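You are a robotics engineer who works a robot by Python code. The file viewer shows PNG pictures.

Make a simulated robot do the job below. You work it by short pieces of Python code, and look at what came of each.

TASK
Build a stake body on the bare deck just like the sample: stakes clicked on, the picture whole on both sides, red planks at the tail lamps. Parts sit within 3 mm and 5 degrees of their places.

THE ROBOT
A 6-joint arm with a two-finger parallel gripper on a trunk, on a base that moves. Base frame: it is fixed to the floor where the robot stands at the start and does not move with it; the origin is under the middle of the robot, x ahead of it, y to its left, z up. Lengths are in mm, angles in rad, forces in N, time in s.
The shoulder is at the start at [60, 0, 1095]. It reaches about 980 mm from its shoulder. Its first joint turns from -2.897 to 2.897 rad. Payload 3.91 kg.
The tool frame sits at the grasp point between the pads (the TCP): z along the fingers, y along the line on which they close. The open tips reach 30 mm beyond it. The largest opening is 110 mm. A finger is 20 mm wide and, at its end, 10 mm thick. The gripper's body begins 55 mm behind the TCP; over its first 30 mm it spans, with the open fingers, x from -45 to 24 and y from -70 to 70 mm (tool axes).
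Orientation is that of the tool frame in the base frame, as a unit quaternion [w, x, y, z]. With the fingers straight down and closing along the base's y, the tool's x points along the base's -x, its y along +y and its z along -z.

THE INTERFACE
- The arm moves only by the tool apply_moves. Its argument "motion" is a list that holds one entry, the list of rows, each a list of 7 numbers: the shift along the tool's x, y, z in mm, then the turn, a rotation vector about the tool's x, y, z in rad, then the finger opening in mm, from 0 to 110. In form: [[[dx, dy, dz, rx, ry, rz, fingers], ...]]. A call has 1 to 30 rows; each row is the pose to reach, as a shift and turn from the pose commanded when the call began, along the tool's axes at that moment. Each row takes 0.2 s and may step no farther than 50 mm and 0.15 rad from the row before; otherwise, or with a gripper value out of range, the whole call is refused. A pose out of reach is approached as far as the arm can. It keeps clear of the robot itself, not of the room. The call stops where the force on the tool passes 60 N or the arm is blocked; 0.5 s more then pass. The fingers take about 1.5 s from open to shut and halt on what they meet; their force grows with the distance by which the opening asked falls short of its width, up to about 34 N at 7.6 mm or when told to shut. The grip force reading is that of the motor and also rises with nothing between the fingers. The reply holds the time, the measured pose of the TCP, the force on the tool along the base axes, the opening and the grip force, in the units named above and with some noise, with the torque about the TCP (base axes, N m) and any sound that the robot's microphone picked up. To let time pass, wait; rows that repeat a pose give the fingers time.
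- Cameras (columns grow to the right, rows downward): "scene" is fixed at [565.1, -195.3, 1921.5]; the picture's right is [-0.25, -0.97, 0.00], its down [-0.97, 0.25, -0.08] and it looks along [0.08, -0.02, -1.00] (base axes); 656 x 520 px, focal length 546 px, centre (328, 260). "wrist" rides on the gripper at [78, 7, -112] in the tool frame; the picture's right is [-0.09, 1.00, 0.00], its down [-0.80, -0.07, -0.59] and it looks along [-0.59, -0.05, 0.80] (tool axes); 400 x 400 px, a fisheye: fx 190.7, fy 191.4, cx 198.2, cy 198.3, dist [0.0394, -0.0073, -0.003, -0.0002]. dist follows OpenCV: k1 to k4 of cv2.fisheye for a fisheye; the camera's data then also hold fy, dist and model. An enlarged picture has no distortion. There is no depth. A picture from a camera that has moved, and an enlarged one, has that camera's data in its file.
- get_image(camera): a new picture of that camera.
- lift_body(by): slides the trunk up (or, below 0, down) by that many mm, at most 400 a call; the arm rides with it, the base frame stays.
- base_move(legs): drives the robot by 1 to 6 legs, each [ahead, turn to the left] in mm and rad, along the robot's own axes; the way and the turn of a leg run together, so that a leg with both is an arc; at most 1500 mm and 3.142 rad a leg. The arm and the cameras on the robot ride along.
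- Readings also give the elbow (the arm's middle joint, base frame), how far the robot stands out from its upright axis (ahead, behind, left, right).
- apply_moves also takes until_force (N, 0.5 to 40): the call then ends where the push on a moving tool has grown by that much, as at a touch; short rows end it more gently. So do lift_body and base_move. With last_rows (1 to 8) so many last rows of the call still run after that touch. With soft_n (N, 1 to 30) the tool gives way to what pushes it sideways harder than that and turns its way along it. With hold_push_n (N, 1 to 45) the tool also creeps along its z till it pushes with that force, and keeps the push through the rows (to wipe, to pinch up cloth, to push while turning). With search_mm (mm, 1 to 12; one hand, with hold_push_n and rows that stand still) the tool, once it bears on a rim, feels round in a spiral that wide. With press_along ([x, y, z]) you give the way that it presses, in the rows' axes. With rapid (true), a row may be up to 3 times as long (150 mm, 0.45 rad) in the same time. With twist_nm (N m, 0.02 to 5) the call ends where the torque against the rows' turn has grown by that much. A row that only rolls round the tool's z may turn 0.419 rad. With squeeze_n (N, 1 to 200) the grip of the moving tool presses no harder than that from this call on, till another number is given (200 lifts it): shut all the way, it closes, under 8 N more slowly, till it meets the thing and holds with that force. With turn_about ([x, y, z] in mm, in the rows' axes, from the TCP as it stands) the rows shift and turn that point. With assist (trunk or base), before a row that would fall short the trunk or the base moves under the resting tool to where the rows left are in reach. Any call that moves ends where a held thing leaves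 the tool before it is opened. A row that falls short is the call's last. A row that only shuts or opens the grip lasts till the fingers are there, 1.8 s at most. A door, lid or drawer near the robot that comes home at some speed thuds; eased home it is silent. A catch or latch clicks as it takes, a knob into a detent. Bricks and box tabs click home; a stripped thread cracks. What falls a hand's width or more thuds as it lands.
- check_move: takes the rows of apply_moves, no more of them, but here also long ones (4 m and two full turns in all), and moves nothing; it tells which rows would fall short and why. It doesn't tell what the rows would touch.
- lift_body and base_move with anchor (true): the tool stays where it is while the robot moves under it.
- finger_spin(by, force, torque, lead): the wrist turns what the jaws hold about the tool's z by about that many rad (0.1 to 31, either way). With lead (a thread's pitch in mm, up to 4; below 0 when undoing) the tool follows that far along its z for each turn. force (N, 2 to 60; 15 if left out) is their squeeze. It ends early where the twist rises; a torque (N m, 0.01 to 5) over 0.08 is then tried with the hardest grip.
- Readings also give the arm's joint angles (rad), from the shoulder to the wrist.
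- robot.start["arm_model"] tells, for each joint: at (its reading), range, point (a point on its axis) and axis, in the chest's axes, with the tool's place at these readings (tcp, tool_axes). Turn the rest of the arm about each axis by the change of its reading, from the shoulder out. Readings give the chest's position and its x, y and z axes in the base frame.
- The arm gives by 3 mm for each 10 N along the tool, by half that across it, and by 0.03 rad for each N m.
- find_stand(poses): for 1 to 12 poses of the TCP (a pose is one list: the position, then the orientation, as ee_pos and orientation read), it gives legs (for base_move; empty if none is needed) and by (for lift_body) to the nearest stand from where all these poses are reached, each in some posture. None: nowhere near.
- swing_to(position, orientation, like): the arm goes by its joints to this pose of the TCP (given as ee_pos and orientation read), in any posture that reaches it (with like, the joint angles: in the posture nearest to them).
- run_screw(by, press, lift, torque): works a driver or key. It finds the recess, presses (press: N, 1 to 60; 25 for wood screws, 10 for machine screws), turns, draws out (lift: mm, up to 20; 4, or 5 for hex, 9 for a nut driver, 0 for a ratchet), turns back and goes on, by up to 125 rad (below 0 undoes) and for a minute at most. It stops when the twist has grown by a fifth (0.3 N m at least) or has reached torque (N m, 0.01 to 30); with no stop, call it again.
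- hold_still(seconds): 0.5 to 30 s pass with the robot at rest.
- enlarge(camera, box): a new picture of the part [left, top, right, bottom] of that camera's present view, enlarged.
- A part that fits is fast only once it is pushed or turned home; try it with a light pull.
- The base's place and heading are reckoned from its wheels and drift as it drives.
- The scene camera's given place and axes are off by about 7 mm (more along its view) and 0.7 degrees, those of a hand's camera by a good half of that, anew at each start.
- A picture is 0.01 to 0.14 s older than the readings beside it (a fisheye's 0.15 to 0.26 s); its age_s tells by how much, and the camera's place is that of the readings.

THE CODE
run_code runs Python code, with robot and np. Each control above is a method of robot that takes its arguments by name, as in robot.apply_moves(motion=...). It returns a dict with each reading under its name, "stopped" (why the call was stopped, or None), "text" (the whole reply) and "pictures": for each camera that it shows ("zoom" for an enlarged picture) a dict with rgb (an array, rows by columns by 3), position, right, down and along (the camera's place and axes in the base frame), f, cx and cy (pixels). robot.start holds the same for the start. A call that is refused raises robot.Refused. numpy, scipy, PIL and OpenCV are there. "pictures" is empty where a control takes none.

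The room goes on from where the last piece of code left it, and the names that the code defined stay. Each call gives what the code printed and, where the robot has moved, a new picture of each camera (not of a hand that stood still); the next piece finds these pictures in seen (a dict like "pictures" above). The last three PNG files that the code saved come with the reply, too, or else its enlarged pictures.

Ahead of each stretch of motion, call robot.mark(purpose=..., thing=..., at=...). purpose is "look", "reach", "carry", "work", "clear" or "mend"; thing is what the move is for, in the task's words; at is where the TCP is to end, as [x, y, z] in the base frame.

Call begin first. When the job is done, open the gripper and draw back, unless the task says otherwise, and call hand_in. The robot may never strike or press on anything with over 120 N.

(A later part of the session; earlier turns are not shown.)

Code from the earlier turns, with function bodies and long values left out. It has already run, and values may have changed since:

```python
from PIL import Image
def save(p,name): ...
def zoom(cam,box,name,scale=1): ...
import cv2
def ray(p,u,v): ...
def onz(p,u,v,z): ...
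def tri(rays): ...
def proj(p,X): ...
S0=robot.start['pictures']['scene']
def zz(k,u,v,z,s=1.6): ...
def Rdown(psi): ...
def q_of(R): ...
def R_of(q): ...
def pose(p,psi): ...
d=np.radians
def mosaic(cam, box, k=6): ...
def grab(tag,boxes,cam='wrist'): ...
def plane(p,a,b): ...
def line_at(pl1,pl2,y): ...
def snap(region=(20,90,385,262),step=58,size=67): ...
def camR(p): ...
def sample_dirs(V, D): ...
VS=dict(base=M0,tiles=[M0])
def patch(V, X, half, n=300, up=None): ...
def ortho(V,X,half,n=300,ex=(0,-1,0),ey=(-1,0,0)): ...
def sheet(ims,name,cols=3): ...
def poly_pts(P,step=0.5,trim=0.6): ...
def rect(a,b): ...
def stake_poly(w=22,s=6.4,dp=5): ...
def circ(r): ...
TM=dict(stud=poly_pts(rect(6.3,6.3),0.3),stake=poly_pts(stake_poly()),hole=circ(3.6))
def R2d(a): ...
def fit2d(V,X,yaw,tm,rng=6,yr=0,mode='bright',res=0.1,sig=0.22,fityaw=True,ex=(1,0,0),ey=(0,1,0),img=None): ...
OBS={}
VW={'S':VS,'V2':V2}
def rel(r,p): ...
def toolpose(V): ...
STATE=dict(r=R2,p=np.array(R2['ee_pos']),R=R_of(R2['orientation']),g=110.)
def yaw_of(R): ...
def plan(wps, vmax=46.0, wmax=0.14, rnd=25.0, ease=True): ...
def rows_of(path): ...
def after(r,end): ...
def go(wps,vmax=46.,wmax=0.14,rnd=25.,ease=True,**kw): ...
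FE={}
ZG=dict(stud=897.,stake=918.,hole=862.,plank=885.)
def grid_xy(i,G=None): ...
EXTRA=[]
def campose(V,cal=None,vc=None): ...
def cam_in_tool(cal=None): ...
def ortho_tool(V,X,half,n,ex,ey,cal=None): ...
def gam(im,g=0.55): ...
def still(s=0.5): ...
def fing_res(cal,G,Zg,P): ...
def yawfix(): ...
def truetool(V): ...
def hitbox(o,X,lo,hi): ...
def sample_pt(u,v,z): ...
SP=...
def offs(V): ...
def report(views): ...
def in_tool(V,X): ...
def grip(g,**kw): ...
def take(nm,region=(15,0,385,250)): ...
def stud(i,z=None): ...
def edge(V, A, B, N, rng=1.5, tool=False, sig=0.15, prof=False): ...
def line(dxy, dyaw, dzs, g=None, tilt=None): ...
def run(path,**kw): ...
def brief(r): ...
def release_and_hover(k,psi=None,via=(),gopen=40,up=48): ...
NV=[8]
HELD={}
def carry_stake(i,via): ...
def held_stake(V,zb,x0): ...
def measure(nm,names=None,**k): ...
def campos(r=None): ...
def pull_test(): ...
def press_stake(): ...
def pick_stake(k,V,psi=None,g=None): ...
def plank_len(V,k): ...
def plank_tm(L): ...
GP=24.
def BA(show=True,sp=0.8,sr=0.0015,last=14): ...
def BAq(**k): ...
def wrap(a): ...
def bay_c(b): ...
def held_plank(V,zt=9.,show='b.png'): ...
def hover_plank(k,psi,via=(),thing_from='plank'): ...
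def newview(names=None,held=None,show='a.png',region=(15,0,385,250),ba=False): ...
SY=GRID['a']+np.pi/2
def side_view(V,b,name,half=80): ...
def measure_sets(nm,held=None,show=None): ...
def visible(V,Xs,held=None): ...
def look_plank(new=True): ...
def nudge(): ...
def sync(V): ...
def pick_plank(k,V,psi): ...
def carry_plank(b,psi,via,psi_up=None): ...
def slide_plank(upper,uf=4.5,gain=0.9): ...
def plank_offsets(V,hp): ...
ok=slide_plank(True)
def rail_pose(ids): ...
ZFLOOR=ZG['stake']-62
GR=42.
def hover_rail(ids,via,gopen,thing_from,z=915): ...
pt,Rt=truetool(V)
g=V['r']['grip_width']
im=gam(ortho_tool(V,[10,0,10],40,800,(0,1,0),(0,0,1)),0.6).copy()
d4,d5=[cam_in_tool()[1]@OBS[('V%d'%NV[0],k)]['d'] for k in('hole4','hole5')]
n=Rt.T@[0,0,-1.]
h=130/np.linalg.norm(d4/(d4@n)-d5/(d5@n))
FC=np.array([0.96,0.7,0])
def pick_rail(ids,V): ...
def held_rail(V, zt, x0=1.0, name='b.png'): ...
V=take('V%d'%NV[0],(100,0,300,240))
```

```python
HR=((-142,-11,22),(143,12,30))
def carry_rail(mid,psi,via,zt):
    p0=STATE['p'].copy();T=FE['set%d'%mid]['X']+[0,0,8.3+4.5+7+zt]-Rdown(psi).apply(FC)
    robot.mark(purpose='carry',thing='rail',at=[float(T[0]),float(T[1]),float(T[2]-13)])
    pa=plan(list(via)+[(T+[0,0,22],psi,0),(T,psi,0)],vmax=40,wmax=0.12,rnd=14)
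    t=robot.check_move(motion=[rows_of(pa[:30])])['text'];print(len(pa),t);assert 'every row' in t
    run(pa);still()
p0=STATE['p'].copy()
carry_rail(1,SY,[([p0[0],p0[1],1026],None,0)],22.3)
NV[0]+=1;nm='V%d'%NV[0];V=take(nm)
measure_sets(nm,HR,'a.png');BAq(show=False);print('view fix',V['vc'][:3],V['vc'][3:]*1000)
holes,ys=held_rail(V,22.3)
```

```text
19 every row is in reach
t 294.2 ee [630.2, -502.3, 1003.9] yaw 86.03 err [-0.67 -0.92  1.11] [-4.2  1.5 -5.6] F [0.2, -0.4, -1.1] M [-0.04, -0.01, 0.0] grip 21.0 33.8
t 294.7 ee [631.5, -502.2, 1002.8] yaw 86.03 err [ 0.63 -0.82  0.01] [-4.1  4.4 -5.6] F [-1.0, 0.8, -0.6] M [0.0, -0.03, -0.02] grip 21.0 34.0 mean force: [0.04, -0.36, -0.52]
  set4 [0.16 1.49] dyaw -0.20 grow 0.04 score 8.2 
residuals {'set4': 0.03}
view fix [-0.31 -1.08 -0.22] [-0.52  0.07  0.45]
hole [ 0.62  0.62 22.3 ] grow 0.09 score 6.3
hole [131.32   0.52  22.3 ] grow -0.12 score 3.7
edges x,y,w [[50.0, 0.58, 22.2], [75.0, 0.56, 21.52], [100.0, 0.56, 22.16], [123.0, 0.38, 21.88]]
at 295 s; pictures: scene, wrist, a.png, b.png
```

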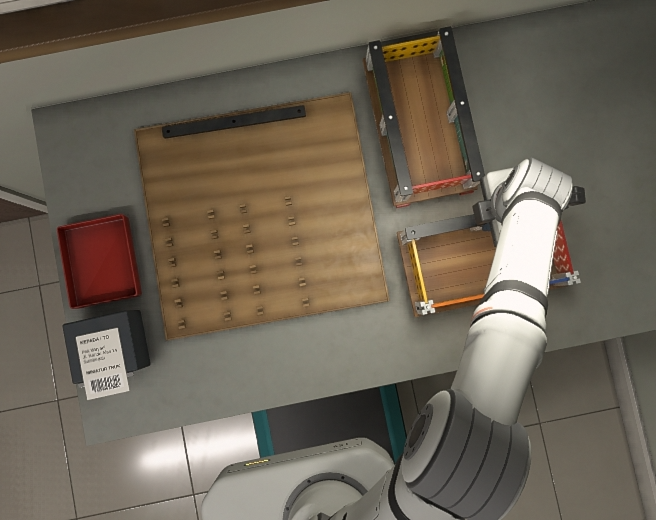

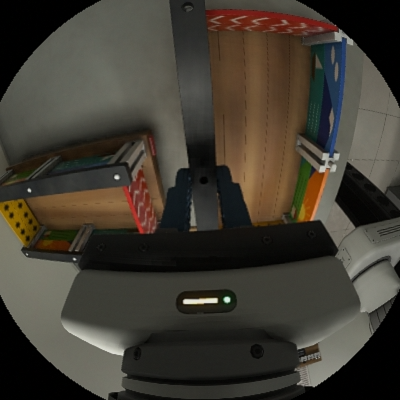

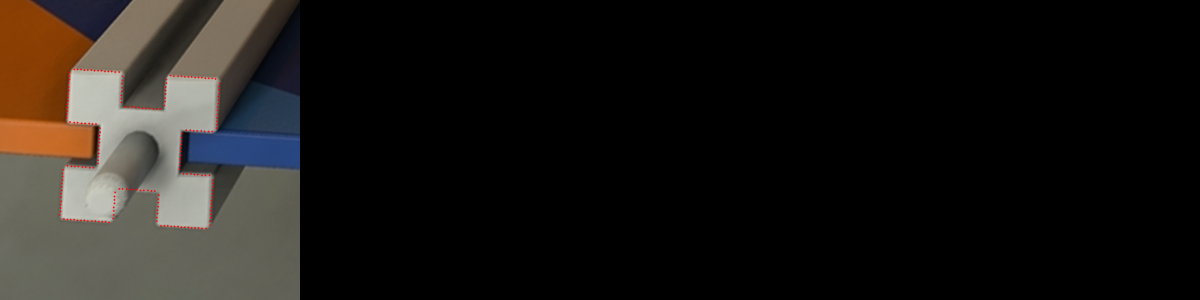

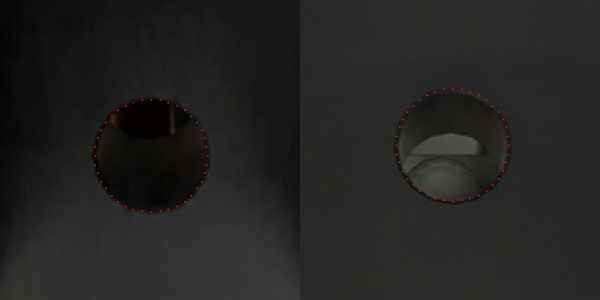

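```python
def add_tile(V,X,size=50):
    o,R=campose(V);b=dict(V['base']);b.update(position=o,right=R[:,0],down=R[:,1],along=R[:,2]);u,v=proj(b,X)[0]
    x0=int(np.clip(u-size/2,0,400-size));y0=int(np.clip(v-size/2,0,400-size))
    t=robot.enlarge(camera='wrist',box=[x0,y0,x0+size,y0+size])['pictures']['zoom'];V['tiles'].append(t);print('tile',round(u),round(v),t['f'])
def fit_set(nm,i):
    F=FE['set%d'%i];f=fit2d(VW[nm],F['X'],F['yaw'],TM['stake'],rng=3);print(i,(f['X']-F['X'])[:2],'dyaw %.2f grow %.2f score %.1f'%(np.degrees(f['yaw']-F['yaw']),f['grow'],f['score']));return f
add_tile(V,FE['set5']['X'],44)
f=fit_set(nm,5);vis=[f['vis']]
if f['score']>4.2: OBS[(nm,'set5')]=f;BAq(show=False)
def rail_offsets(V,holes,ids,zt):
    # ids: stakes under the tool's +x end, middle, -x end
    pt,Rt=truetool(V);h0,h1=holes;s=130/np.linalg.norm(h1-h0);o=cam_in_tool()[0]
    h0=o+(h0-o)*s;h1=o+(h1-o)*s;ym=(h0[1]+h1[1])/2;sl=np.clip((h1[1]-h0[1])/130,-.002,.002)*0.5
    Hs=[pt+Rt@[h0[0]+k*130,ym+sl*(k*130-65),h0[2]+7] for k in(1,0,-1)]
    E=np.array([h-FE['set%d'%i]['X']-[0,0,8.3] for h,i in zip(Hs,ids)]);print('hole - pin top');print(E,'rail top z in tool',h0[2])
    u=(FE['set%d'%ids[0]]['X']-FE['set%d'%ids[2]]['X'])/260;n=np.array([-u[1],u[0],0])
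    HELD.update(dxy=-E[1,:2],dyaw=-(E[0]-E[2])@n/260,h=E[1,2],pt=pt,Hs=Hs);print('dxy',HELD['dxy'],'dyaw mrad',HELD['dyaw']*1000)
rail_offsets(V,holes,(2,1,0),22.3)
def scene_view(box):
    p=robot.enlarge(camera='scene',box=box)['pictures']['zoom'];return dict(base=p,tiles=[p])
Sx=scene_view([375,195,484,281])
X=HELD['Hs'][2]+[0,0,7];f=fit2d(Sx,X,0,circ(3.7),rng=2.5,mode='abs',fityaw=False);vis.append(f['vis']);print('scene: front hole - pin',(f['X']-FE['set0']['X'])[:2],f['score'])
sheet(vis,'a.png',2)
```

```text
tile 344 31 332.4
5 [ 0.13 -0.29] dyaw -0.13 grow 0.01 score 7.1
residuals {'set4': 0.06, 'set5': 0.03}
hole - pin top
[[0.64 0.56 5.04]
 [1.12 0.54 4.54]
 [1.62 0.46 4.03]] rail top z in tool 21.578775674400134
dxy [-1.12 -0.54] dyaw mrad 3.7711828240627665
scene: front hole - pin [1.56 0.82] 6.920556961865813
at 295 s; pictures: a.png
```

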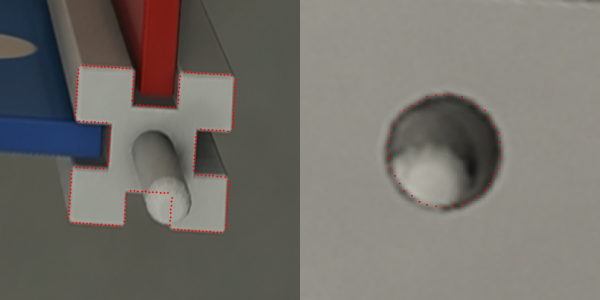

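```python
def seat_rail(uf=7):
    D=HELD['h']+8.3;c0=campos()
    robot.mark(purpose='work',thing='rail',at=[float(HELD['pt'][0]+HELD['dxy'][0]),float(HELD['pt'][1]+HELD['dxy'][1]),float(HELD['pt'][2]-D)])
    r=run(line(HELD['dxy']*0.95,HELD['dyaw']*0.9,list(np.arange(1.2,D+7,1.4))),until_force=uf)
    c=campos()-c0;print('went',c,'needed',round(D,1));return D+c[2]
left=seat_rail()
NV[0]+=1;nm='V%d'%NV[0];V=take(nm)
Sx=scene_view([375,195,484,281]);save(Sx['base'],'a.png')
pt,Rt=truetool(V)
sheet([gam(patch(V,pt+Rt@[x,0.7,22],14,450)['rgb'],0.6) for x in(1,131)],'b.png',2)
```

```text
t 297.7 ee [630.2, -500.6, 991.1] yaw 86.51 err [0.4  1.29 0.01] [ 2.9  2.7 -0.5] F [1.0, -1.2, 2.1] M [0.21, -0.07, -0.02] grip 21.0 33.9 stopped in row 12: the force on the tool changed by as much as was asked; the commanded pose now lies on the row's line, as far along as the tool got
went [ -2.5  -1.7 -12.3] needed 12.8
at 298 s; pictures: scene, wrist, a.png, b.png
```

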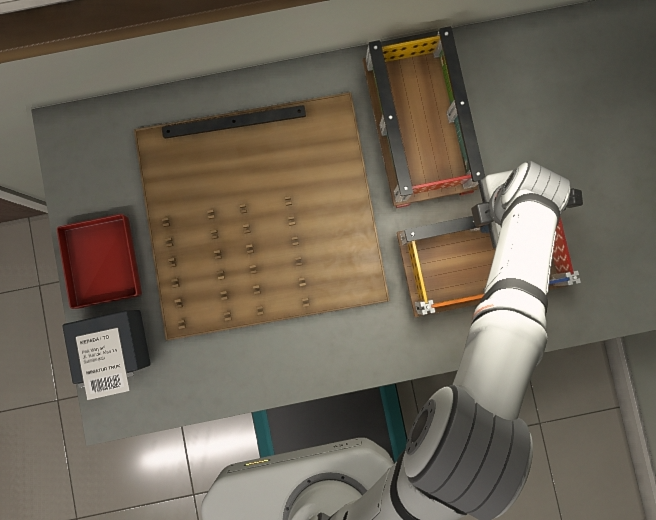

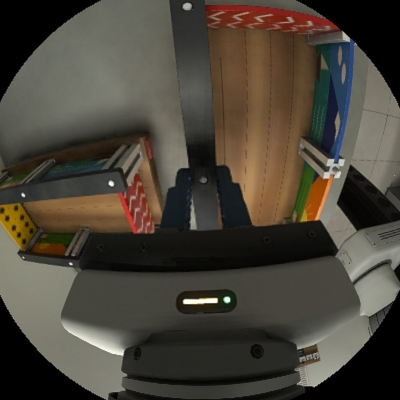

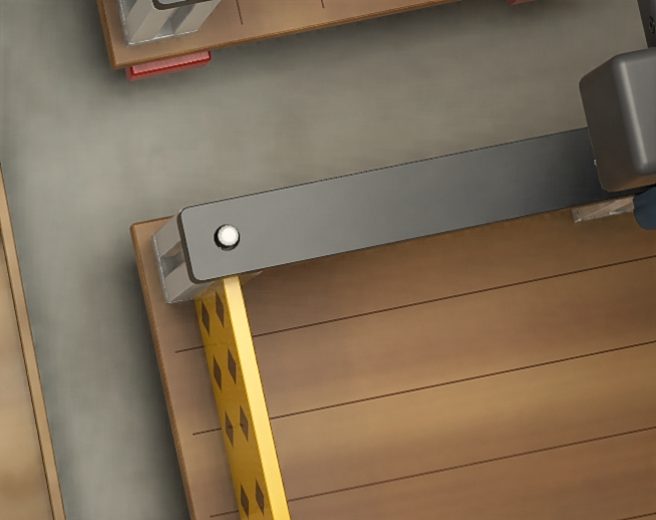

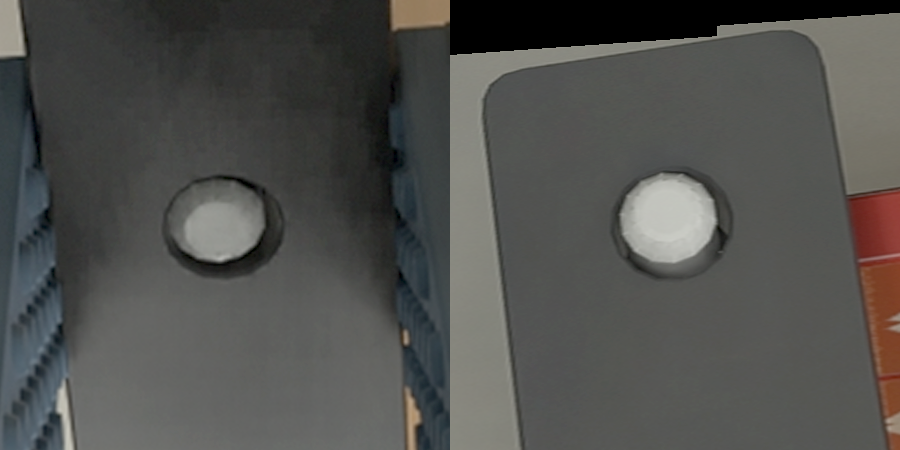

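```python
add_tile(V,FE['set5']['X'],44)
vis=[]
for i in(4,5):
    f=fit_set(nm,i);vis.append(f['vis'])
    if f['score']>4.2: OBS[(nm,'set%d'%i)]=f
BAq(show=False)
pt,Rt=truetool(V);print('rail top',(pt+Rt@[1,0.6,21.6])[2],(pt+Rt@[131,0.6,21.6])[2],'stake top',ZG['set'])
# sample's rail holes: scene + this view
def tri_obs(obs):
    rays=[]
    for V_,f in obs:
        o,R=campose(V_);rays.append((o,R@f['d']))
    return tri(rays)
for X in SP[[4,5]]:
    X=X+[-1.2,0.3,1.2]
    a=fit2d(VS,X,0,circ(3.7),rng=3,mode='dark',fityaw=False);b=fit2d(V,a['X'],0,circ(3.7),rng=3,mode='dark',fityaw=False);vis+=[a['vis'],b['vis']]
    print('sample hole',tri_obs([(VS,a),(V,b)]))
sheet(vis,'a.png',3)
```

```text
tile 352 30 360.8
4 [-0.44  0.64] dyaw -0.24 grow -0.00 score 8.1
5 [-0.37  0.62] dyaw -0.22 grow -0.00 score 7.0
residuals {'set4': 0.02, 'set5': 0.02}
rail top 969.369369520423 968.8727220272333 stake top 960.8039383645892
sample hole (array([ 719.08, -382.57,  966.73]), [0.7, 0.7])
sample hole (array([ 711.16, -512.16,  968.67]), [0.0, 0.0])
at 298 s; pictures: a.png
```

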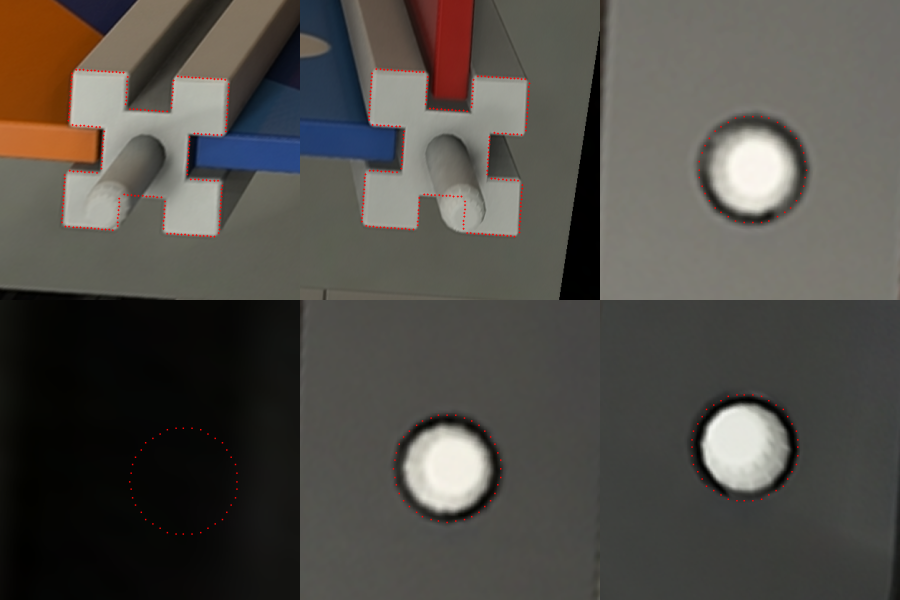

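```python
X1,ps1=rail_pose((0,1,2));print(X1,np.degrees(ps1))
u=np.r_[np.cos(ps1),np.sin(ps1),0];n=np.r_[np.sin(ps1),-np.cos(ps1),0]   # n: away from the robot
Sy=mosaic('scene',[130,85,365,150]);VSy=dict(base=Sy,tiles=[Sy])
im=gam(ortho(VSy,X1-[0,0,7]+n*10,170,1360,-u,-n),0.6)[520:840]
ims=[im]
for x in(0,-130,130):
    a=gam(ortho(VSy,X1-[0,0,7]+u*x+n*10,22,440,-u,-n),0.6).copy()
    for k in range(-2,3): cv2.line(a,(0,220+k*100),(25,220+k*100),(255,255,0),1)
    ims.append(a)
Image.fromarray(im).save('a.png');sheet(ims[1:],'b.png',3)
zoom('scene',[320,85,370,125],'c.png',1.3);
```

```text
[ 951.57 -111.94  863.73] 83.99334838660073
at 298 s; pictures: a.png, b.png, c.png
```

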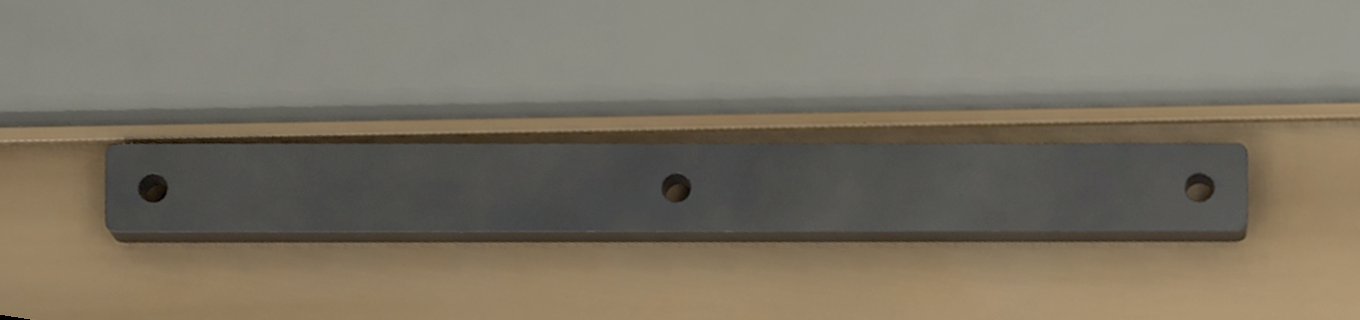

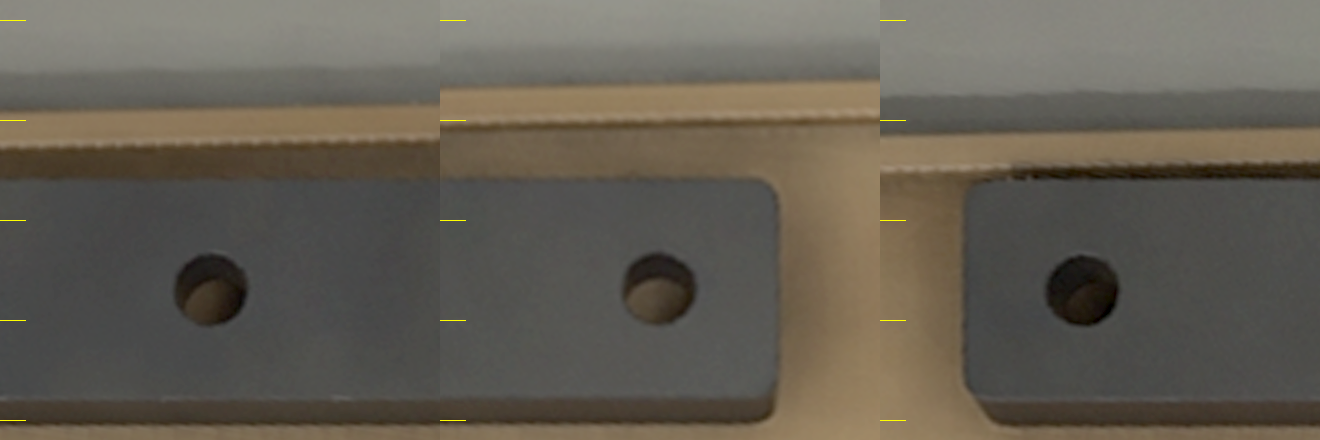

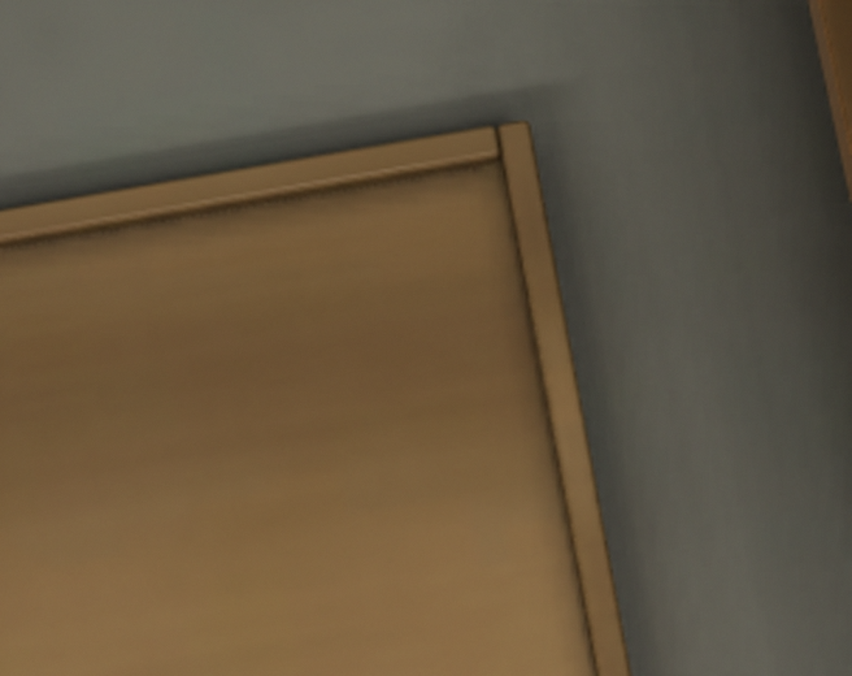

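```python
def hover_rail(ids,via,gopen,thing_from,z=912):
    X,psi=rail_pose(ids);p0=STATE['p'].copy();X=X-Rdown(psi).apply(FC)
    pa=plan([([p0[0],p0[1],1028],None,gopen)]+list(via)+[([X[0]-6,X[1],945],psi,GR),([X[0],X[1],z],psi,GR)],rnd=18)
    t=robot.check_move(motion=[rows_of(pa+[(np.r_[X[:2],886],Rdown(psi),GR)])])['text'];print(len(pa),t)
    if 'every row' not in t: return None
    robot.mark(purpose='clear',thing=thing_from,at=[float(p0[0]),float(p0[1]),1020.])
    grip(gopen)
    robot.mark(purpose='reach',thing='rail',at=[float(X[0]),float(X[1]),887.])
    run([(p,R,gopen if g<gopen else g) for p,R,g in pa]);still();return newview()
V=hover_rail((0,1,2),[([745,-300,1028],d(85),GR)],GR,'rail')
```

```text
14 every row is in reach
t 298.4 ee [629.4, -501.5, 990.8] yaw 86.51 err [-0.4   0.39 -0.29] [ 2.9  2.7 -0.5] F [0.0, -0.9, 0.7] M [-0.05, 0.01, -0.01] grip 42.1 0.0 mean force: [0.22, -0.17, 0.09]
t 301.8 ee [953.2, -112.4, 911.5] yaw 84.00 err [ 0.83 -1.34 -0.5 ] [ 2.8 -0.1  0.1] F [0.4, 0.1, -0.4] M [0.0, 0.01, -0.01] grip 42.1 0.1
t 302.3 ee [953.5, -112.4, 911.2] yaw 84.00 err [ 1.13 -1.34 -0.8 ] [ 2.8 -0.1  0.1] F [0.3, -0.6, 0.1] M [0.01, -0.03, -0.01] grip 42.1 0.1 mean force: [0.25, -0.15, -0.1]
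  hole1 [1.89 0.89] dyaw -0.00 grow 0.04 score 6.5 
  hole2 [2.04 0.82] dyaw 0.00 grow 0.18 score 6.9 
residuals {'hole1': 0.02, 'hole2': 0.04}
view fix [-1.72 -0.7  -0.05] [-0.41  0.58 -0.51]
at 302 s; pictures: scene, wrist, a.png
```

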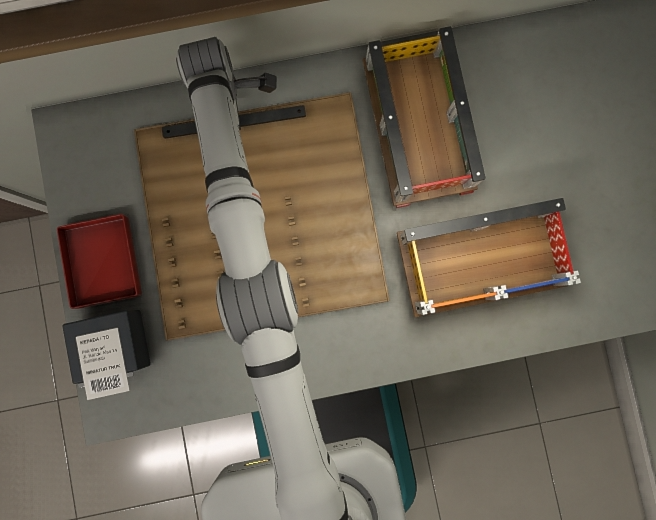

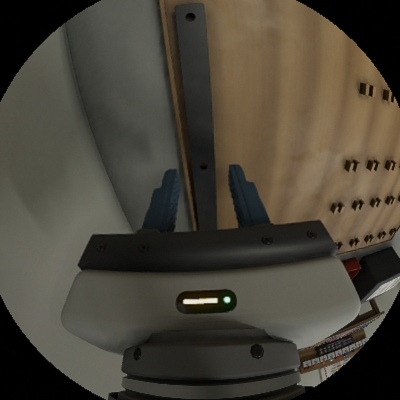

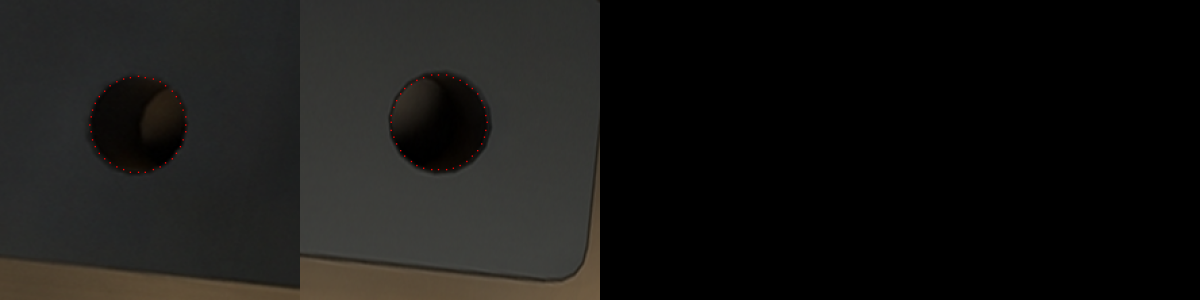

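```python
M2=mosaic('scene',[390,190,590,325]);VS2=dict(base=M2,tiles=[M2])
ZG['top']=ZG['set']+8;vis=[]
for i in range(3):
    X=FE['set%d'%i]['X']+[0,0,8];f=fit2d(VS2,X,0,circ(3.7),rng=1.5,mode='dark',fityaw=False);vis.append(f['vis']);print(i,(f['X']-X)[:2],round(f['grow'],2),round(f['score'],1))
    FE['top%d'%i]=dict(X=f['X'],yaw=0,tm='hole',zg='top',live=False);OBS[('S','top%d'%i)]=f;FE['set%d'%i]['live']=False
EXTRA.append(lambda cal,G,Zg,P: np.array([(Zg['top']-Zg['set']-8)/0.15]))
sheet(vis,'c.png',3)
sync(V);X,psi=rail_pose((0,1,2));pt,Rt=truetool(V)
tgt=X-Rt@FC;tgt[2]=X[2]-5+28.4;dl=tgt-pt;print('go',dl)
robot.mark(purpose='reach',thing='rail',at=[float(x) for x in tgt])
Rn=Rdown(yaw_of(STATE['R'])+0.8*wrap(psi-yaw_of(Rt)));D=-dl[2]
r=run([(STATE['p']+[dl[0],dl[1],-z],Rn,33.) for z in np.r_[np.linspace(0,D-3.5,6)[1:],D-1.5,D]],until_force=4)
still()
NV[0]+=1;nm='V%d'%NV[0];V=take(nm,(100,0,300,240));V['vc']=VW['V%d'%(NV[0]-1)]['vc'].copy()
holes,ys=held_rail(V,23.4)
o=cam_in_tool()[0];s=130/np.linalg.norm(holes[1]-holes[0]);print('middle hole in tool',o+(holes[0]-o)*s)
```

```text
0 [-0.29  0.35] 0.1 6.6
1 [-0.21  0.47] 0.16 2.1
2 [-0.04  0.1 ] 0.1 -0.5
true-cmd [ 0.57 -0.26  0.  ] [ 5.08 -1.3   1.59]
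go [ -0.45   0.33 -24.33]
t 303.9 ee [952.6, -111.0, 890.2] yaw 84.00 err [ 0.68 -0.27  3.09] [ 4.2 -1.6  1.3] F [1.3, 0.1, 1.7] M [0.01, -0.02, 0.01] grip 33.4 0.9
t 304.4 ee [952.6, -111.0, 890.2] yaw 84.00 err [ 0.68 -0.27  3.09] [ 4.2 -1.6  1.3] F [0.0, 0.8, 2.9] M [-0.05, -0.06, 0.0] grip 33.4 0.2 mean force: [0.46, 0.85, 2.32]
hole [ 2.91  0.73 23.4 ] grow -0.18 score 5.9
hole [131.68   0.92  23.4 ] grow -0.00 score 7.4
edges x,y,w [[50.0, 0.76, 21.76], [75.0, 0.86, 21.72], [100.0, 0.92, 21.76], [123.0, 0.96, 21.76]]
middle hole in tool [ 2.15  0.7  24.71]
at 304 s; pictures: scene, wrist, c.png, b.png
```

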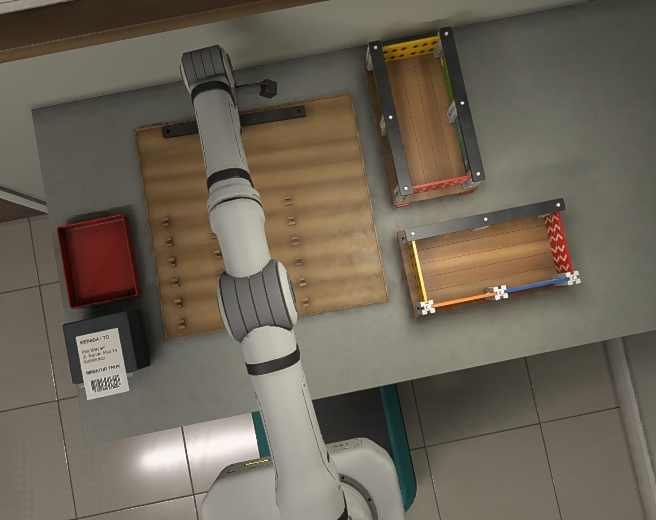

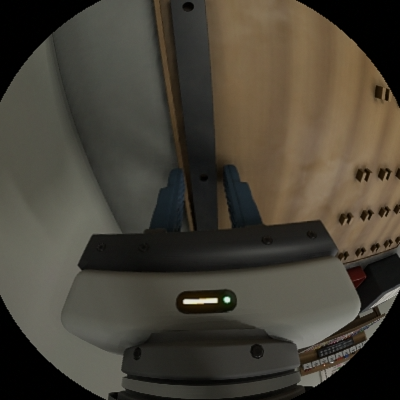

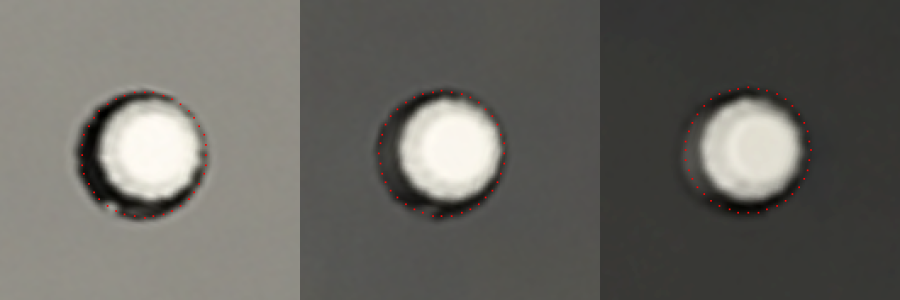

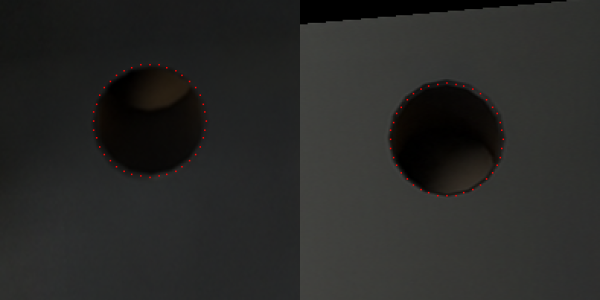

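```python
r=run([(STATE['p']+[0,0,0.7],STATE['R'],0.)])
for i in range(3): FE['hole%d'%i]['live']=False
assert 20<r['grip_width']<22.5
STATE['p'][2]+=1.5
p0=STATE['p'].copy()
carry_rail(4,SY,[(p0+[-8,0,45],None,0),([800,-200,1022],d(85),0)],24.7+1)
NV[0]+=1;nm='V%d'%NV[0];V=take(nm)
holes,ys=held_rail(V,24.7,2.1)
```

```text
t 305.2 ee [952.2, -110.7, 890.2] yaw 83.68 err [0.28 0.03 2.39] [-4.3 -1.2 -4.4] F [0.7, -0.1, 0.8] M [0.07, 0.04, 0.02] grip 21.0 33.9
18 every row is in reach
t 309.3 ee [501.9, -492.0, 1005.5] yaw 86.11 err [ 0.73  1.03 -0.82] [ 1.4 -1.5 -4.1] F [-0.3, 0.0, -1.4] M [0.02, 0.02, 0.0] grip 21.0 34.0
t 309.8 ee [501.9, -492.0, 1005.9] yaw 86.11 err [ 0.73  1.03 -0.42] [ 1.4 -1.5 -4.1] F [-0.3, -0.7, -0.8] M [0.01, -0.01, -0.03] grip 21.0 33.9 mean force: [0.11, 0.23, -0.68]
hole [ 1.95  0.75 24.7 ] grow 0.05 score 5.5
hole [131.75   0.17  24.7 ] grow -0.06 score 4.0
edges x,y,w [[50.0, 0.52, 22.0], [75.0, 0.32, 21.68], [100.0, 0.26, 21.64], [123.0, 0.36, 21.92]]
at 310 s; pictures: scene, wrist, b.png
```

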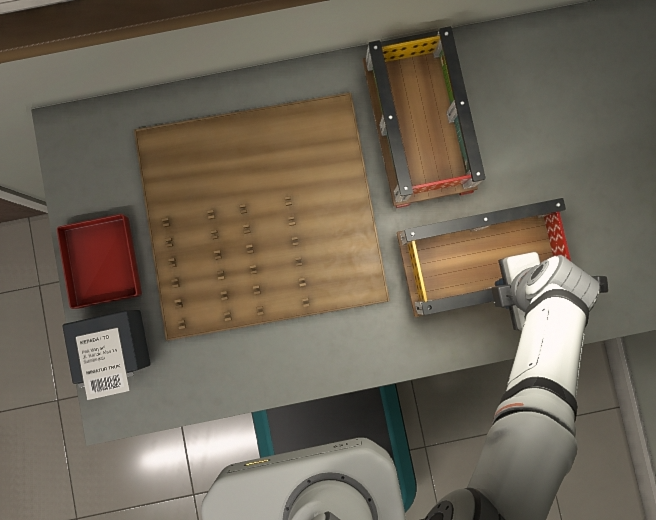

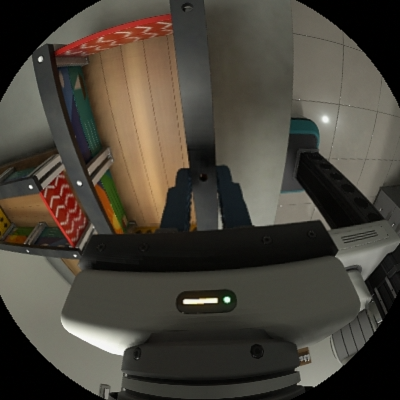

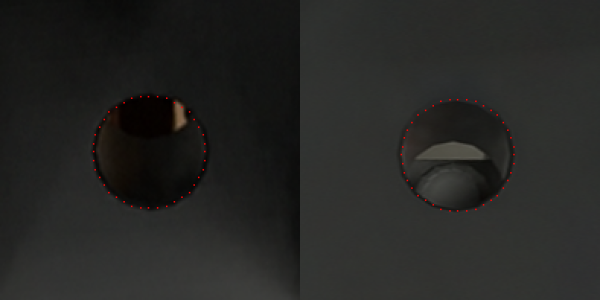

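```python
vis=[]
for i in(1,2):
    OBS.pop(('S','top%d'%i));
OBS.pop(('S','top0'))
for i in(1,2):
    X=FE['set%d'%i]['X']+[0,0,7.6];add_tile(V,X,40)
    a=fit2d(VS2,X,0,circ(2.9),rng=1.5,fityaw=False);f=fit2d(V,X,0,circ(2.9),rng=3.5,fityaw=False);vis+=[a['vis'],f['vis']]
    print(i,'scene',(a['X']-X)[:2],'wrist',(f['X']-X)[:2],round(f['grow'],2),round(f['score'],1))
    FE['top%d'%i].update(X=a['X'].copy());OBS[('S','top%d'%i)]=a;OBS[(nm,'top%d'%i)]=f
EXTRA[-1]=lambda cal,G,Zg,P: np.array([(Zg['top']-Zg['set']-7.6)/0.15])
BAq(show=False);print(V['vc'][:3],V['vc'][3:]*1000)
rail_offsets(V,holes,(5,4,3),24.7)
Sx=scene_view([385,260,494,346])
X=HELD['Hs'][2]+[0,0,7];f=fit2d(Sx,X,0,circ(3.7),rng=2.5,mode='abs',fityaw=False);vis.append(f['vis']);print('scene: front hole - pin',(f['X']-FE['set3']['X'])[:2],f['score'])
sheet(vis,'a.png',3)
```

```text
tile 79 182 1253.8
1 scene [ 0.02 -0.1 ] wrist [0.48 1.35] 0.1 11.3
tile 40 58 320.6
2 scene [ 0.03 -0.22] wrist [0.48 0.82] 0.1 10.6
residuals {'top1': 0.03, 'top2': 0.01}
[-0.04 -0.98 -0.36] [-0.46  0.19 -0.42]
hole - pin top
[[-0.08  0.7   4.65]
 [ 0.15  0.7   4.88]
 [ 0.37  0.64  5.11]] rail top z in tool 24.913945941326688
dxy [-0.15 -0.7 ] dyaw mrad 1.7392635188807886
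scene: front hole - pin [-0.14  0.4 ] 6.400605555024548
at 310 s; pictures: a.png
```

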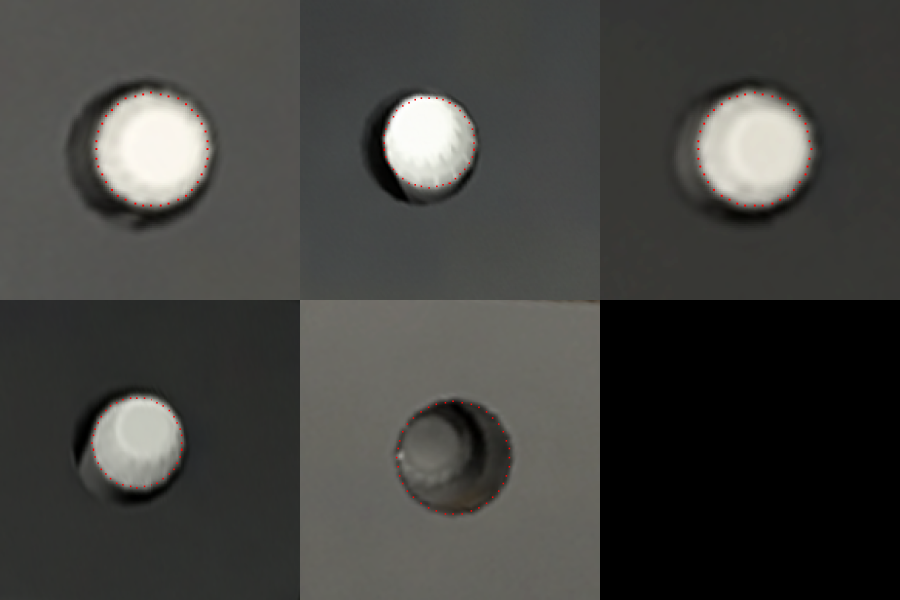

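```python
HELD.update(dxy=np.array([0.,-0.55]),dyaw=0.0005,h=3.9)
left=seat_rail()
NV[0]+=1;nm='V%d'%NV[0];V=take(nm)
for i in(1,2):
    X=FE['top%d'%i]['X'];add_tile(V,X,40);f=fit2d(V,X,0,circ(2.9),rng=3.5,fityaw=False);OBS[(nm,'top%d'%i)]=f;print(i,(f['X']-X)[:2],round(f['score'],1))
BAq(show=False)
pt,Rt=truetool(V);print('rail top',(pt+Rt@[2,0.6,24.9])[2],(pt+Rt@[132,0.6,24.9])[2],'stake top',ZG['set'])
Sx=scene_view([385,260,494,346]);save(Sx['base'],'a.png')
sheet([gam(patch(V,pt+Rt@[x,0.7,25],14,450)['rgb'],0.6) for x in(2,132)],'b.png',2)
```

```text
t 312.9 ee [502.3, -492.6, 995.2] yaw 86.27 err [ 1.13  0.95 -0.42] [-4.3 -1.3 -1.8] F [0.6, 0.1, 1.5] M [0.02, -0.03, 0.02] grip 21.0 34.4 stopped in row 13: the force on the tool changed by as much as was asked; the commanded pose now lies on the row's line, as far along as the tool got
went [  0.5  -1.  -13. ] needed 12.2
tile 74 190 1233.3
1 [0.35 0.63] 11.2
tile 32 60 323.3
2 [0.18 0.77] 10.7
residuals {'top1': 0.03, 'top2': 0.03}
rail top 968.2444177367017 968.5768200862173 stake top 960.9142116019674
at 313 s; pictures: scene, wrist, a.png, b.png
```

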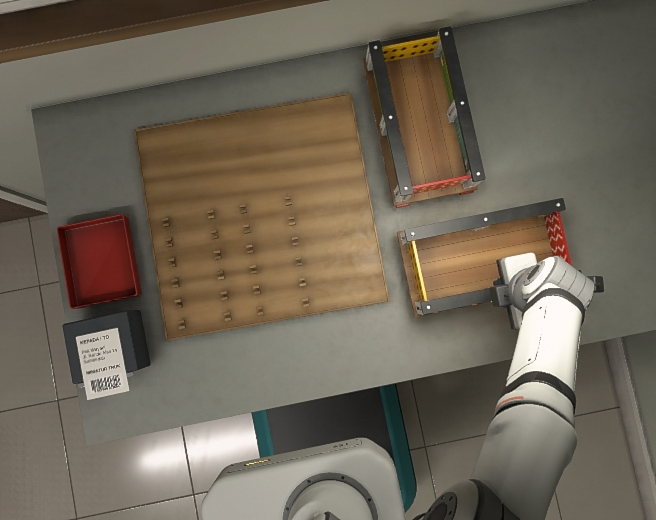

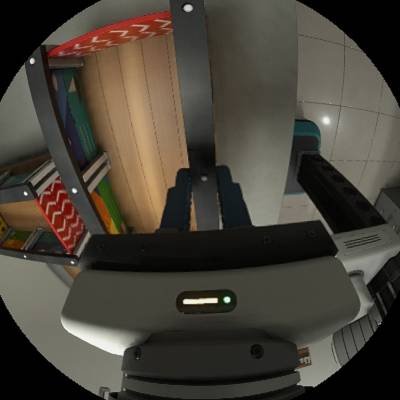

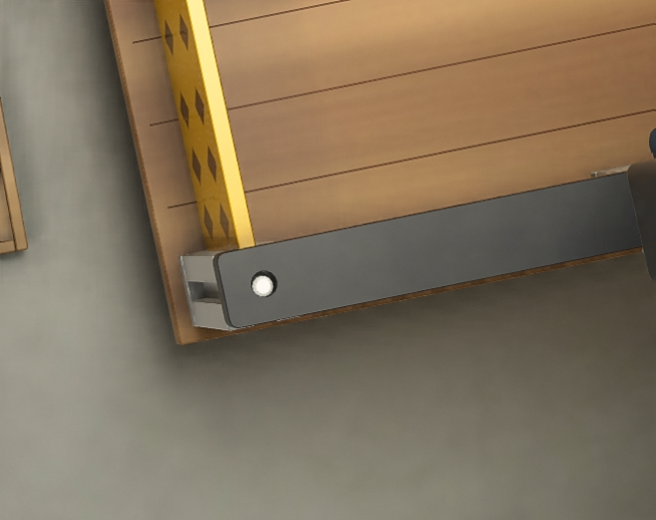

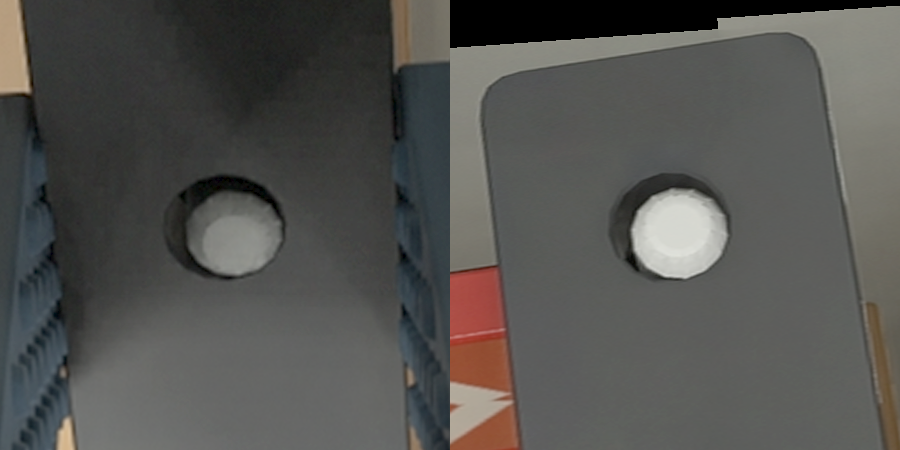

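```python
robot.mark(purpose='clear',thing='rail',at=[350.,-480.,1090.])
p0=STATE['p'].copy()
pa=plan([(p0+[0,0,45],None,60),([350,-480,1090],None,110)],rnd=20)
print(robot.check_move(motion=[rows_of(pa)])['text'])
grip(44)
pa=plan([(p0+[0,0,45],None,60),([350,-480,1090],None,110)],rnd=20)
run(pa);still()
NV[0]+=1;nm='V%d'%NV[0];V=take(nm,(10,20,260,260))
vis=[]
for i in(1,2):
    X=FE['top%d'%i]['X'];add_tile(V,X,40);f=fit2d(V,X,0,circ(2.9),rng=4,fityaw=False);print(i,(f['X']-X)[:2],round(f['score'],1))
    if f['score']>6: OBS[(nm,'top%d'%i)]=f
BAq(show=False)
A,B=FE['set3']['X'],FE['set5']['X'];u=(B-A)/260;n=np.array([u[1],-u[0],0]);n=n if n[0]<0 else -n
im=gam(ortho(V,(A+B)/2+2.5*n-[0,0,28],160,1280,u,(0,0,-1)),0.7)[400:880].copy()
A2,B2=FE['set0']['X'],FE['set2']['X']
im2=gam(ortho(V,(A2+B2)/2+2.5*n-[0,0,28],160,1280,u,(0,0,-1)),0.7)[400:880].copy()
for I in(im,im2):
    for z in(-28,0,28):
        for x in(380,900): cv2.line(I,(x-12,240+z*4),(x+12,240+z*4),(255,255,255),1)
sheet([im,im2],'a.png',1)
zoom('scene',[355,20,595,330],'b.png',1.7);
```

```text
every row is in reach
t 313.6 ee [502.4, -492.6, 995.0] yaw 86.27 err [ 1.23  0.95 -0.62] [-4.3 -1.3 -1.8] F [-0.1, 0.2, -0.2] M [-0.01, -0.03, -0.02] grip 44.1 0.2 mean force: [-0.17, 0.09, 0.04]
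t 315.4 ee [349.4, -478.3, 1087.3] yaw 86.35 err [-0.6  1.7 -2.7] [-4.1  4.4 -0.4] F [-0.7, 0.6, -0.5] M [-0.04, -0.03, 0.01] grip 109.8 0.0
t 315.9 ee [349.7, -478.7, 1087.3] yaw 86.19 err [-0.3  1.3 -2.7] [-4.1  4.4 -3.2] F [0.7, -0.6, -0.6] M [-0.02, 0.03, -0.02] grip 109.8 0.1 mean force: [-0.05, -0.54, -0.27]
tile 35 165 798.3
1 [0.96 0.56] 10.5
tile 10 93 262.2
2 [1.01 0.2 ] 9.6
residuals {'top1': 0.03, 'top2': 0.03}
at 316 s; pictures: scene, wrist, a.png, b.png
```

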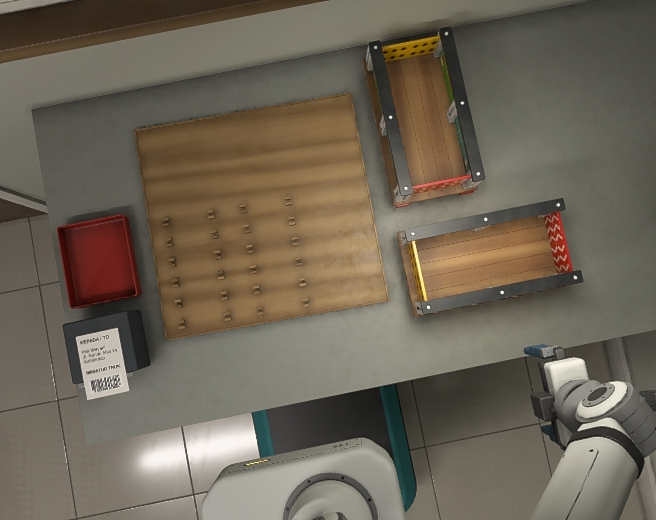

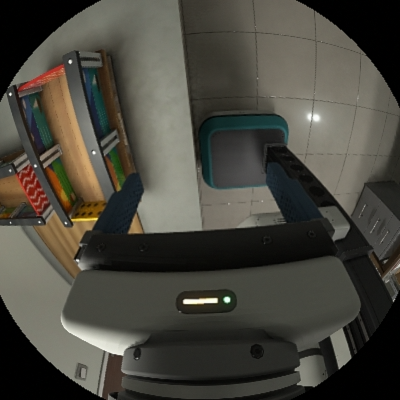

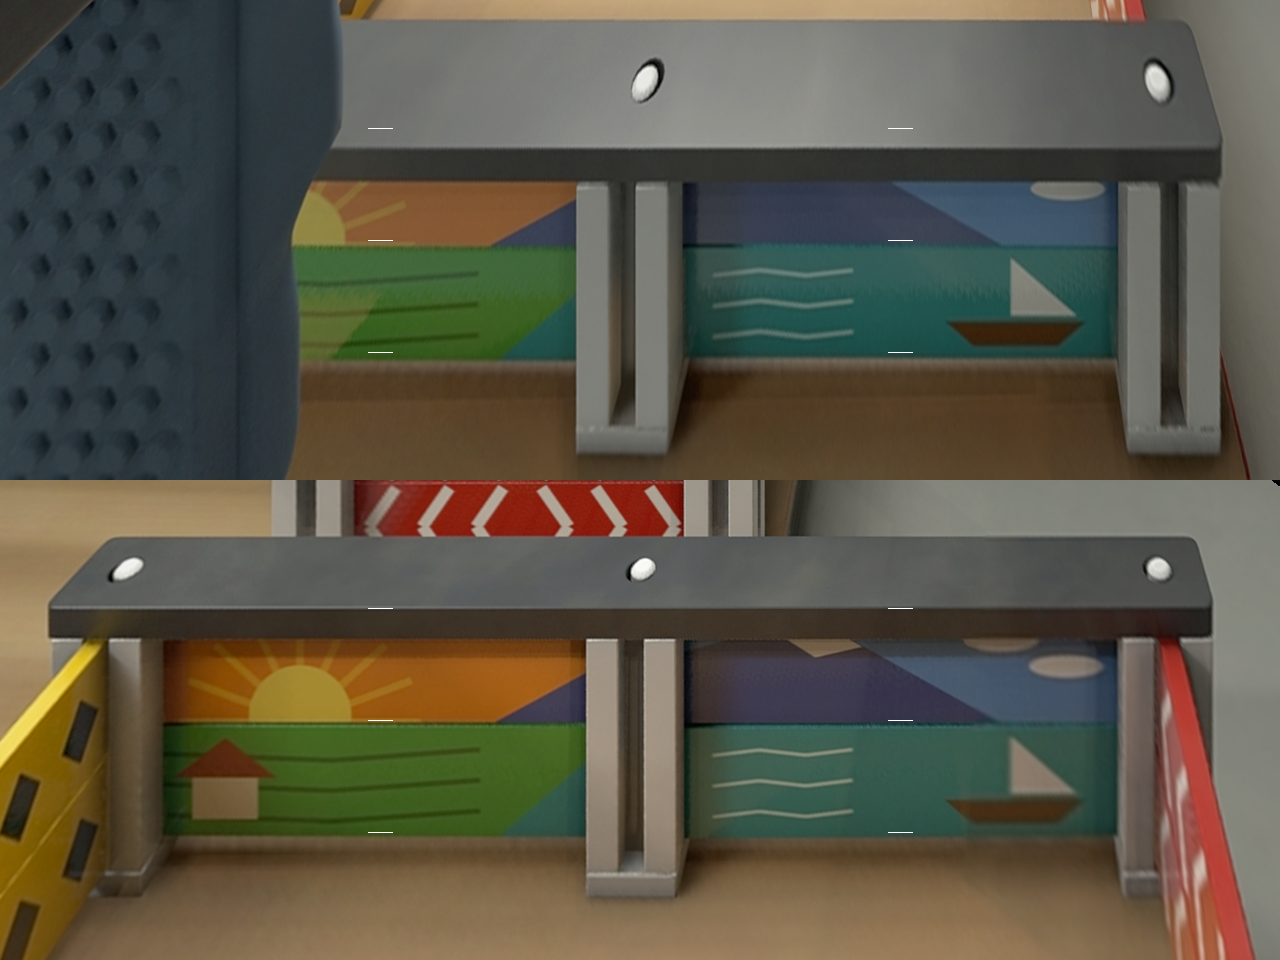

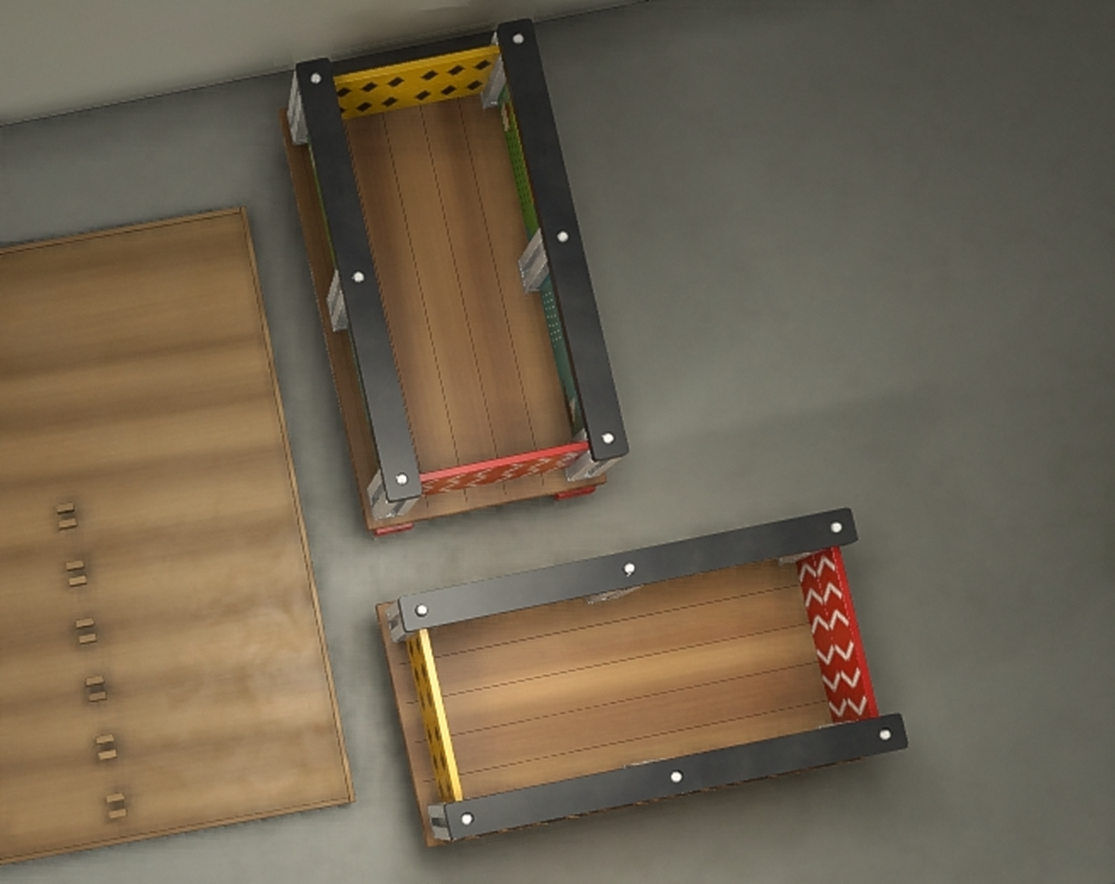

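```python
S1=robot.get_image(camera='scene')['pictures']['scene']
g0=cv2.cvtColor(S0['rgb'],cv2.COLOR_RGB2GRAY).astype(np.float32);g1=cv2.cvtColor(S1['rgb'],cv2.COLOR_RGB2GRAY).astype(np.float32)
for nm_,(l,t,r_,b) in dict(sample=(360,20,495,200),red_bin=(50,205,150,312),parcel=(55,305,155,405),tray_far_right=(325,85,365,120),tray_near_right=(368,280,398,312),tray_near_left=(155,328,200,348)).items():
    w=cv2.createHanningWindow((r_-l,b-t),cv2.CV_32F)
    print(nm_,np.round(cv2.phaseCorrelate(g0[t:b,l:r_].copy(),g1[t:b,l:r_].copy(),w)[0],2),'px')
M3=mosaic('scene',[390,190,590,325]);VS3=dict(base=M3,tiles=[M3])
for i in range(6):
    X=np.r_[grid_xy(i),ZG['set']+7.6];f=fit2d(VS3,X,0,circ(2.9),rng=1.5,fityaw=False);print('pin',i,(f['X']-X)[:2])
Image.fromarray(np.r_[S0['rgb'][:420],S1['rgb'][:420]]).save('a.png')
```

```text
sample [ 0.47 -0.01] px
red_bin [0.01 0.03] px
parcel [0.01 0.  ] px
tray_far_right [-0.25 -0.18] px
tray_near_right [-0.16  0.05] px
tray_near_left [ 0.49 -0.35] px
pin 0 [-0.04  0.07]
pin 1 [ 0.01 -0.11]
pin 2 [ 0.03 -0.23]
pin 3 [ 0.03 -0.13]
pin 4 [ 0.03 -0.2 ]
pin 5 [ 0.05 -0.29]
at 316 s; pictures: a.png
```

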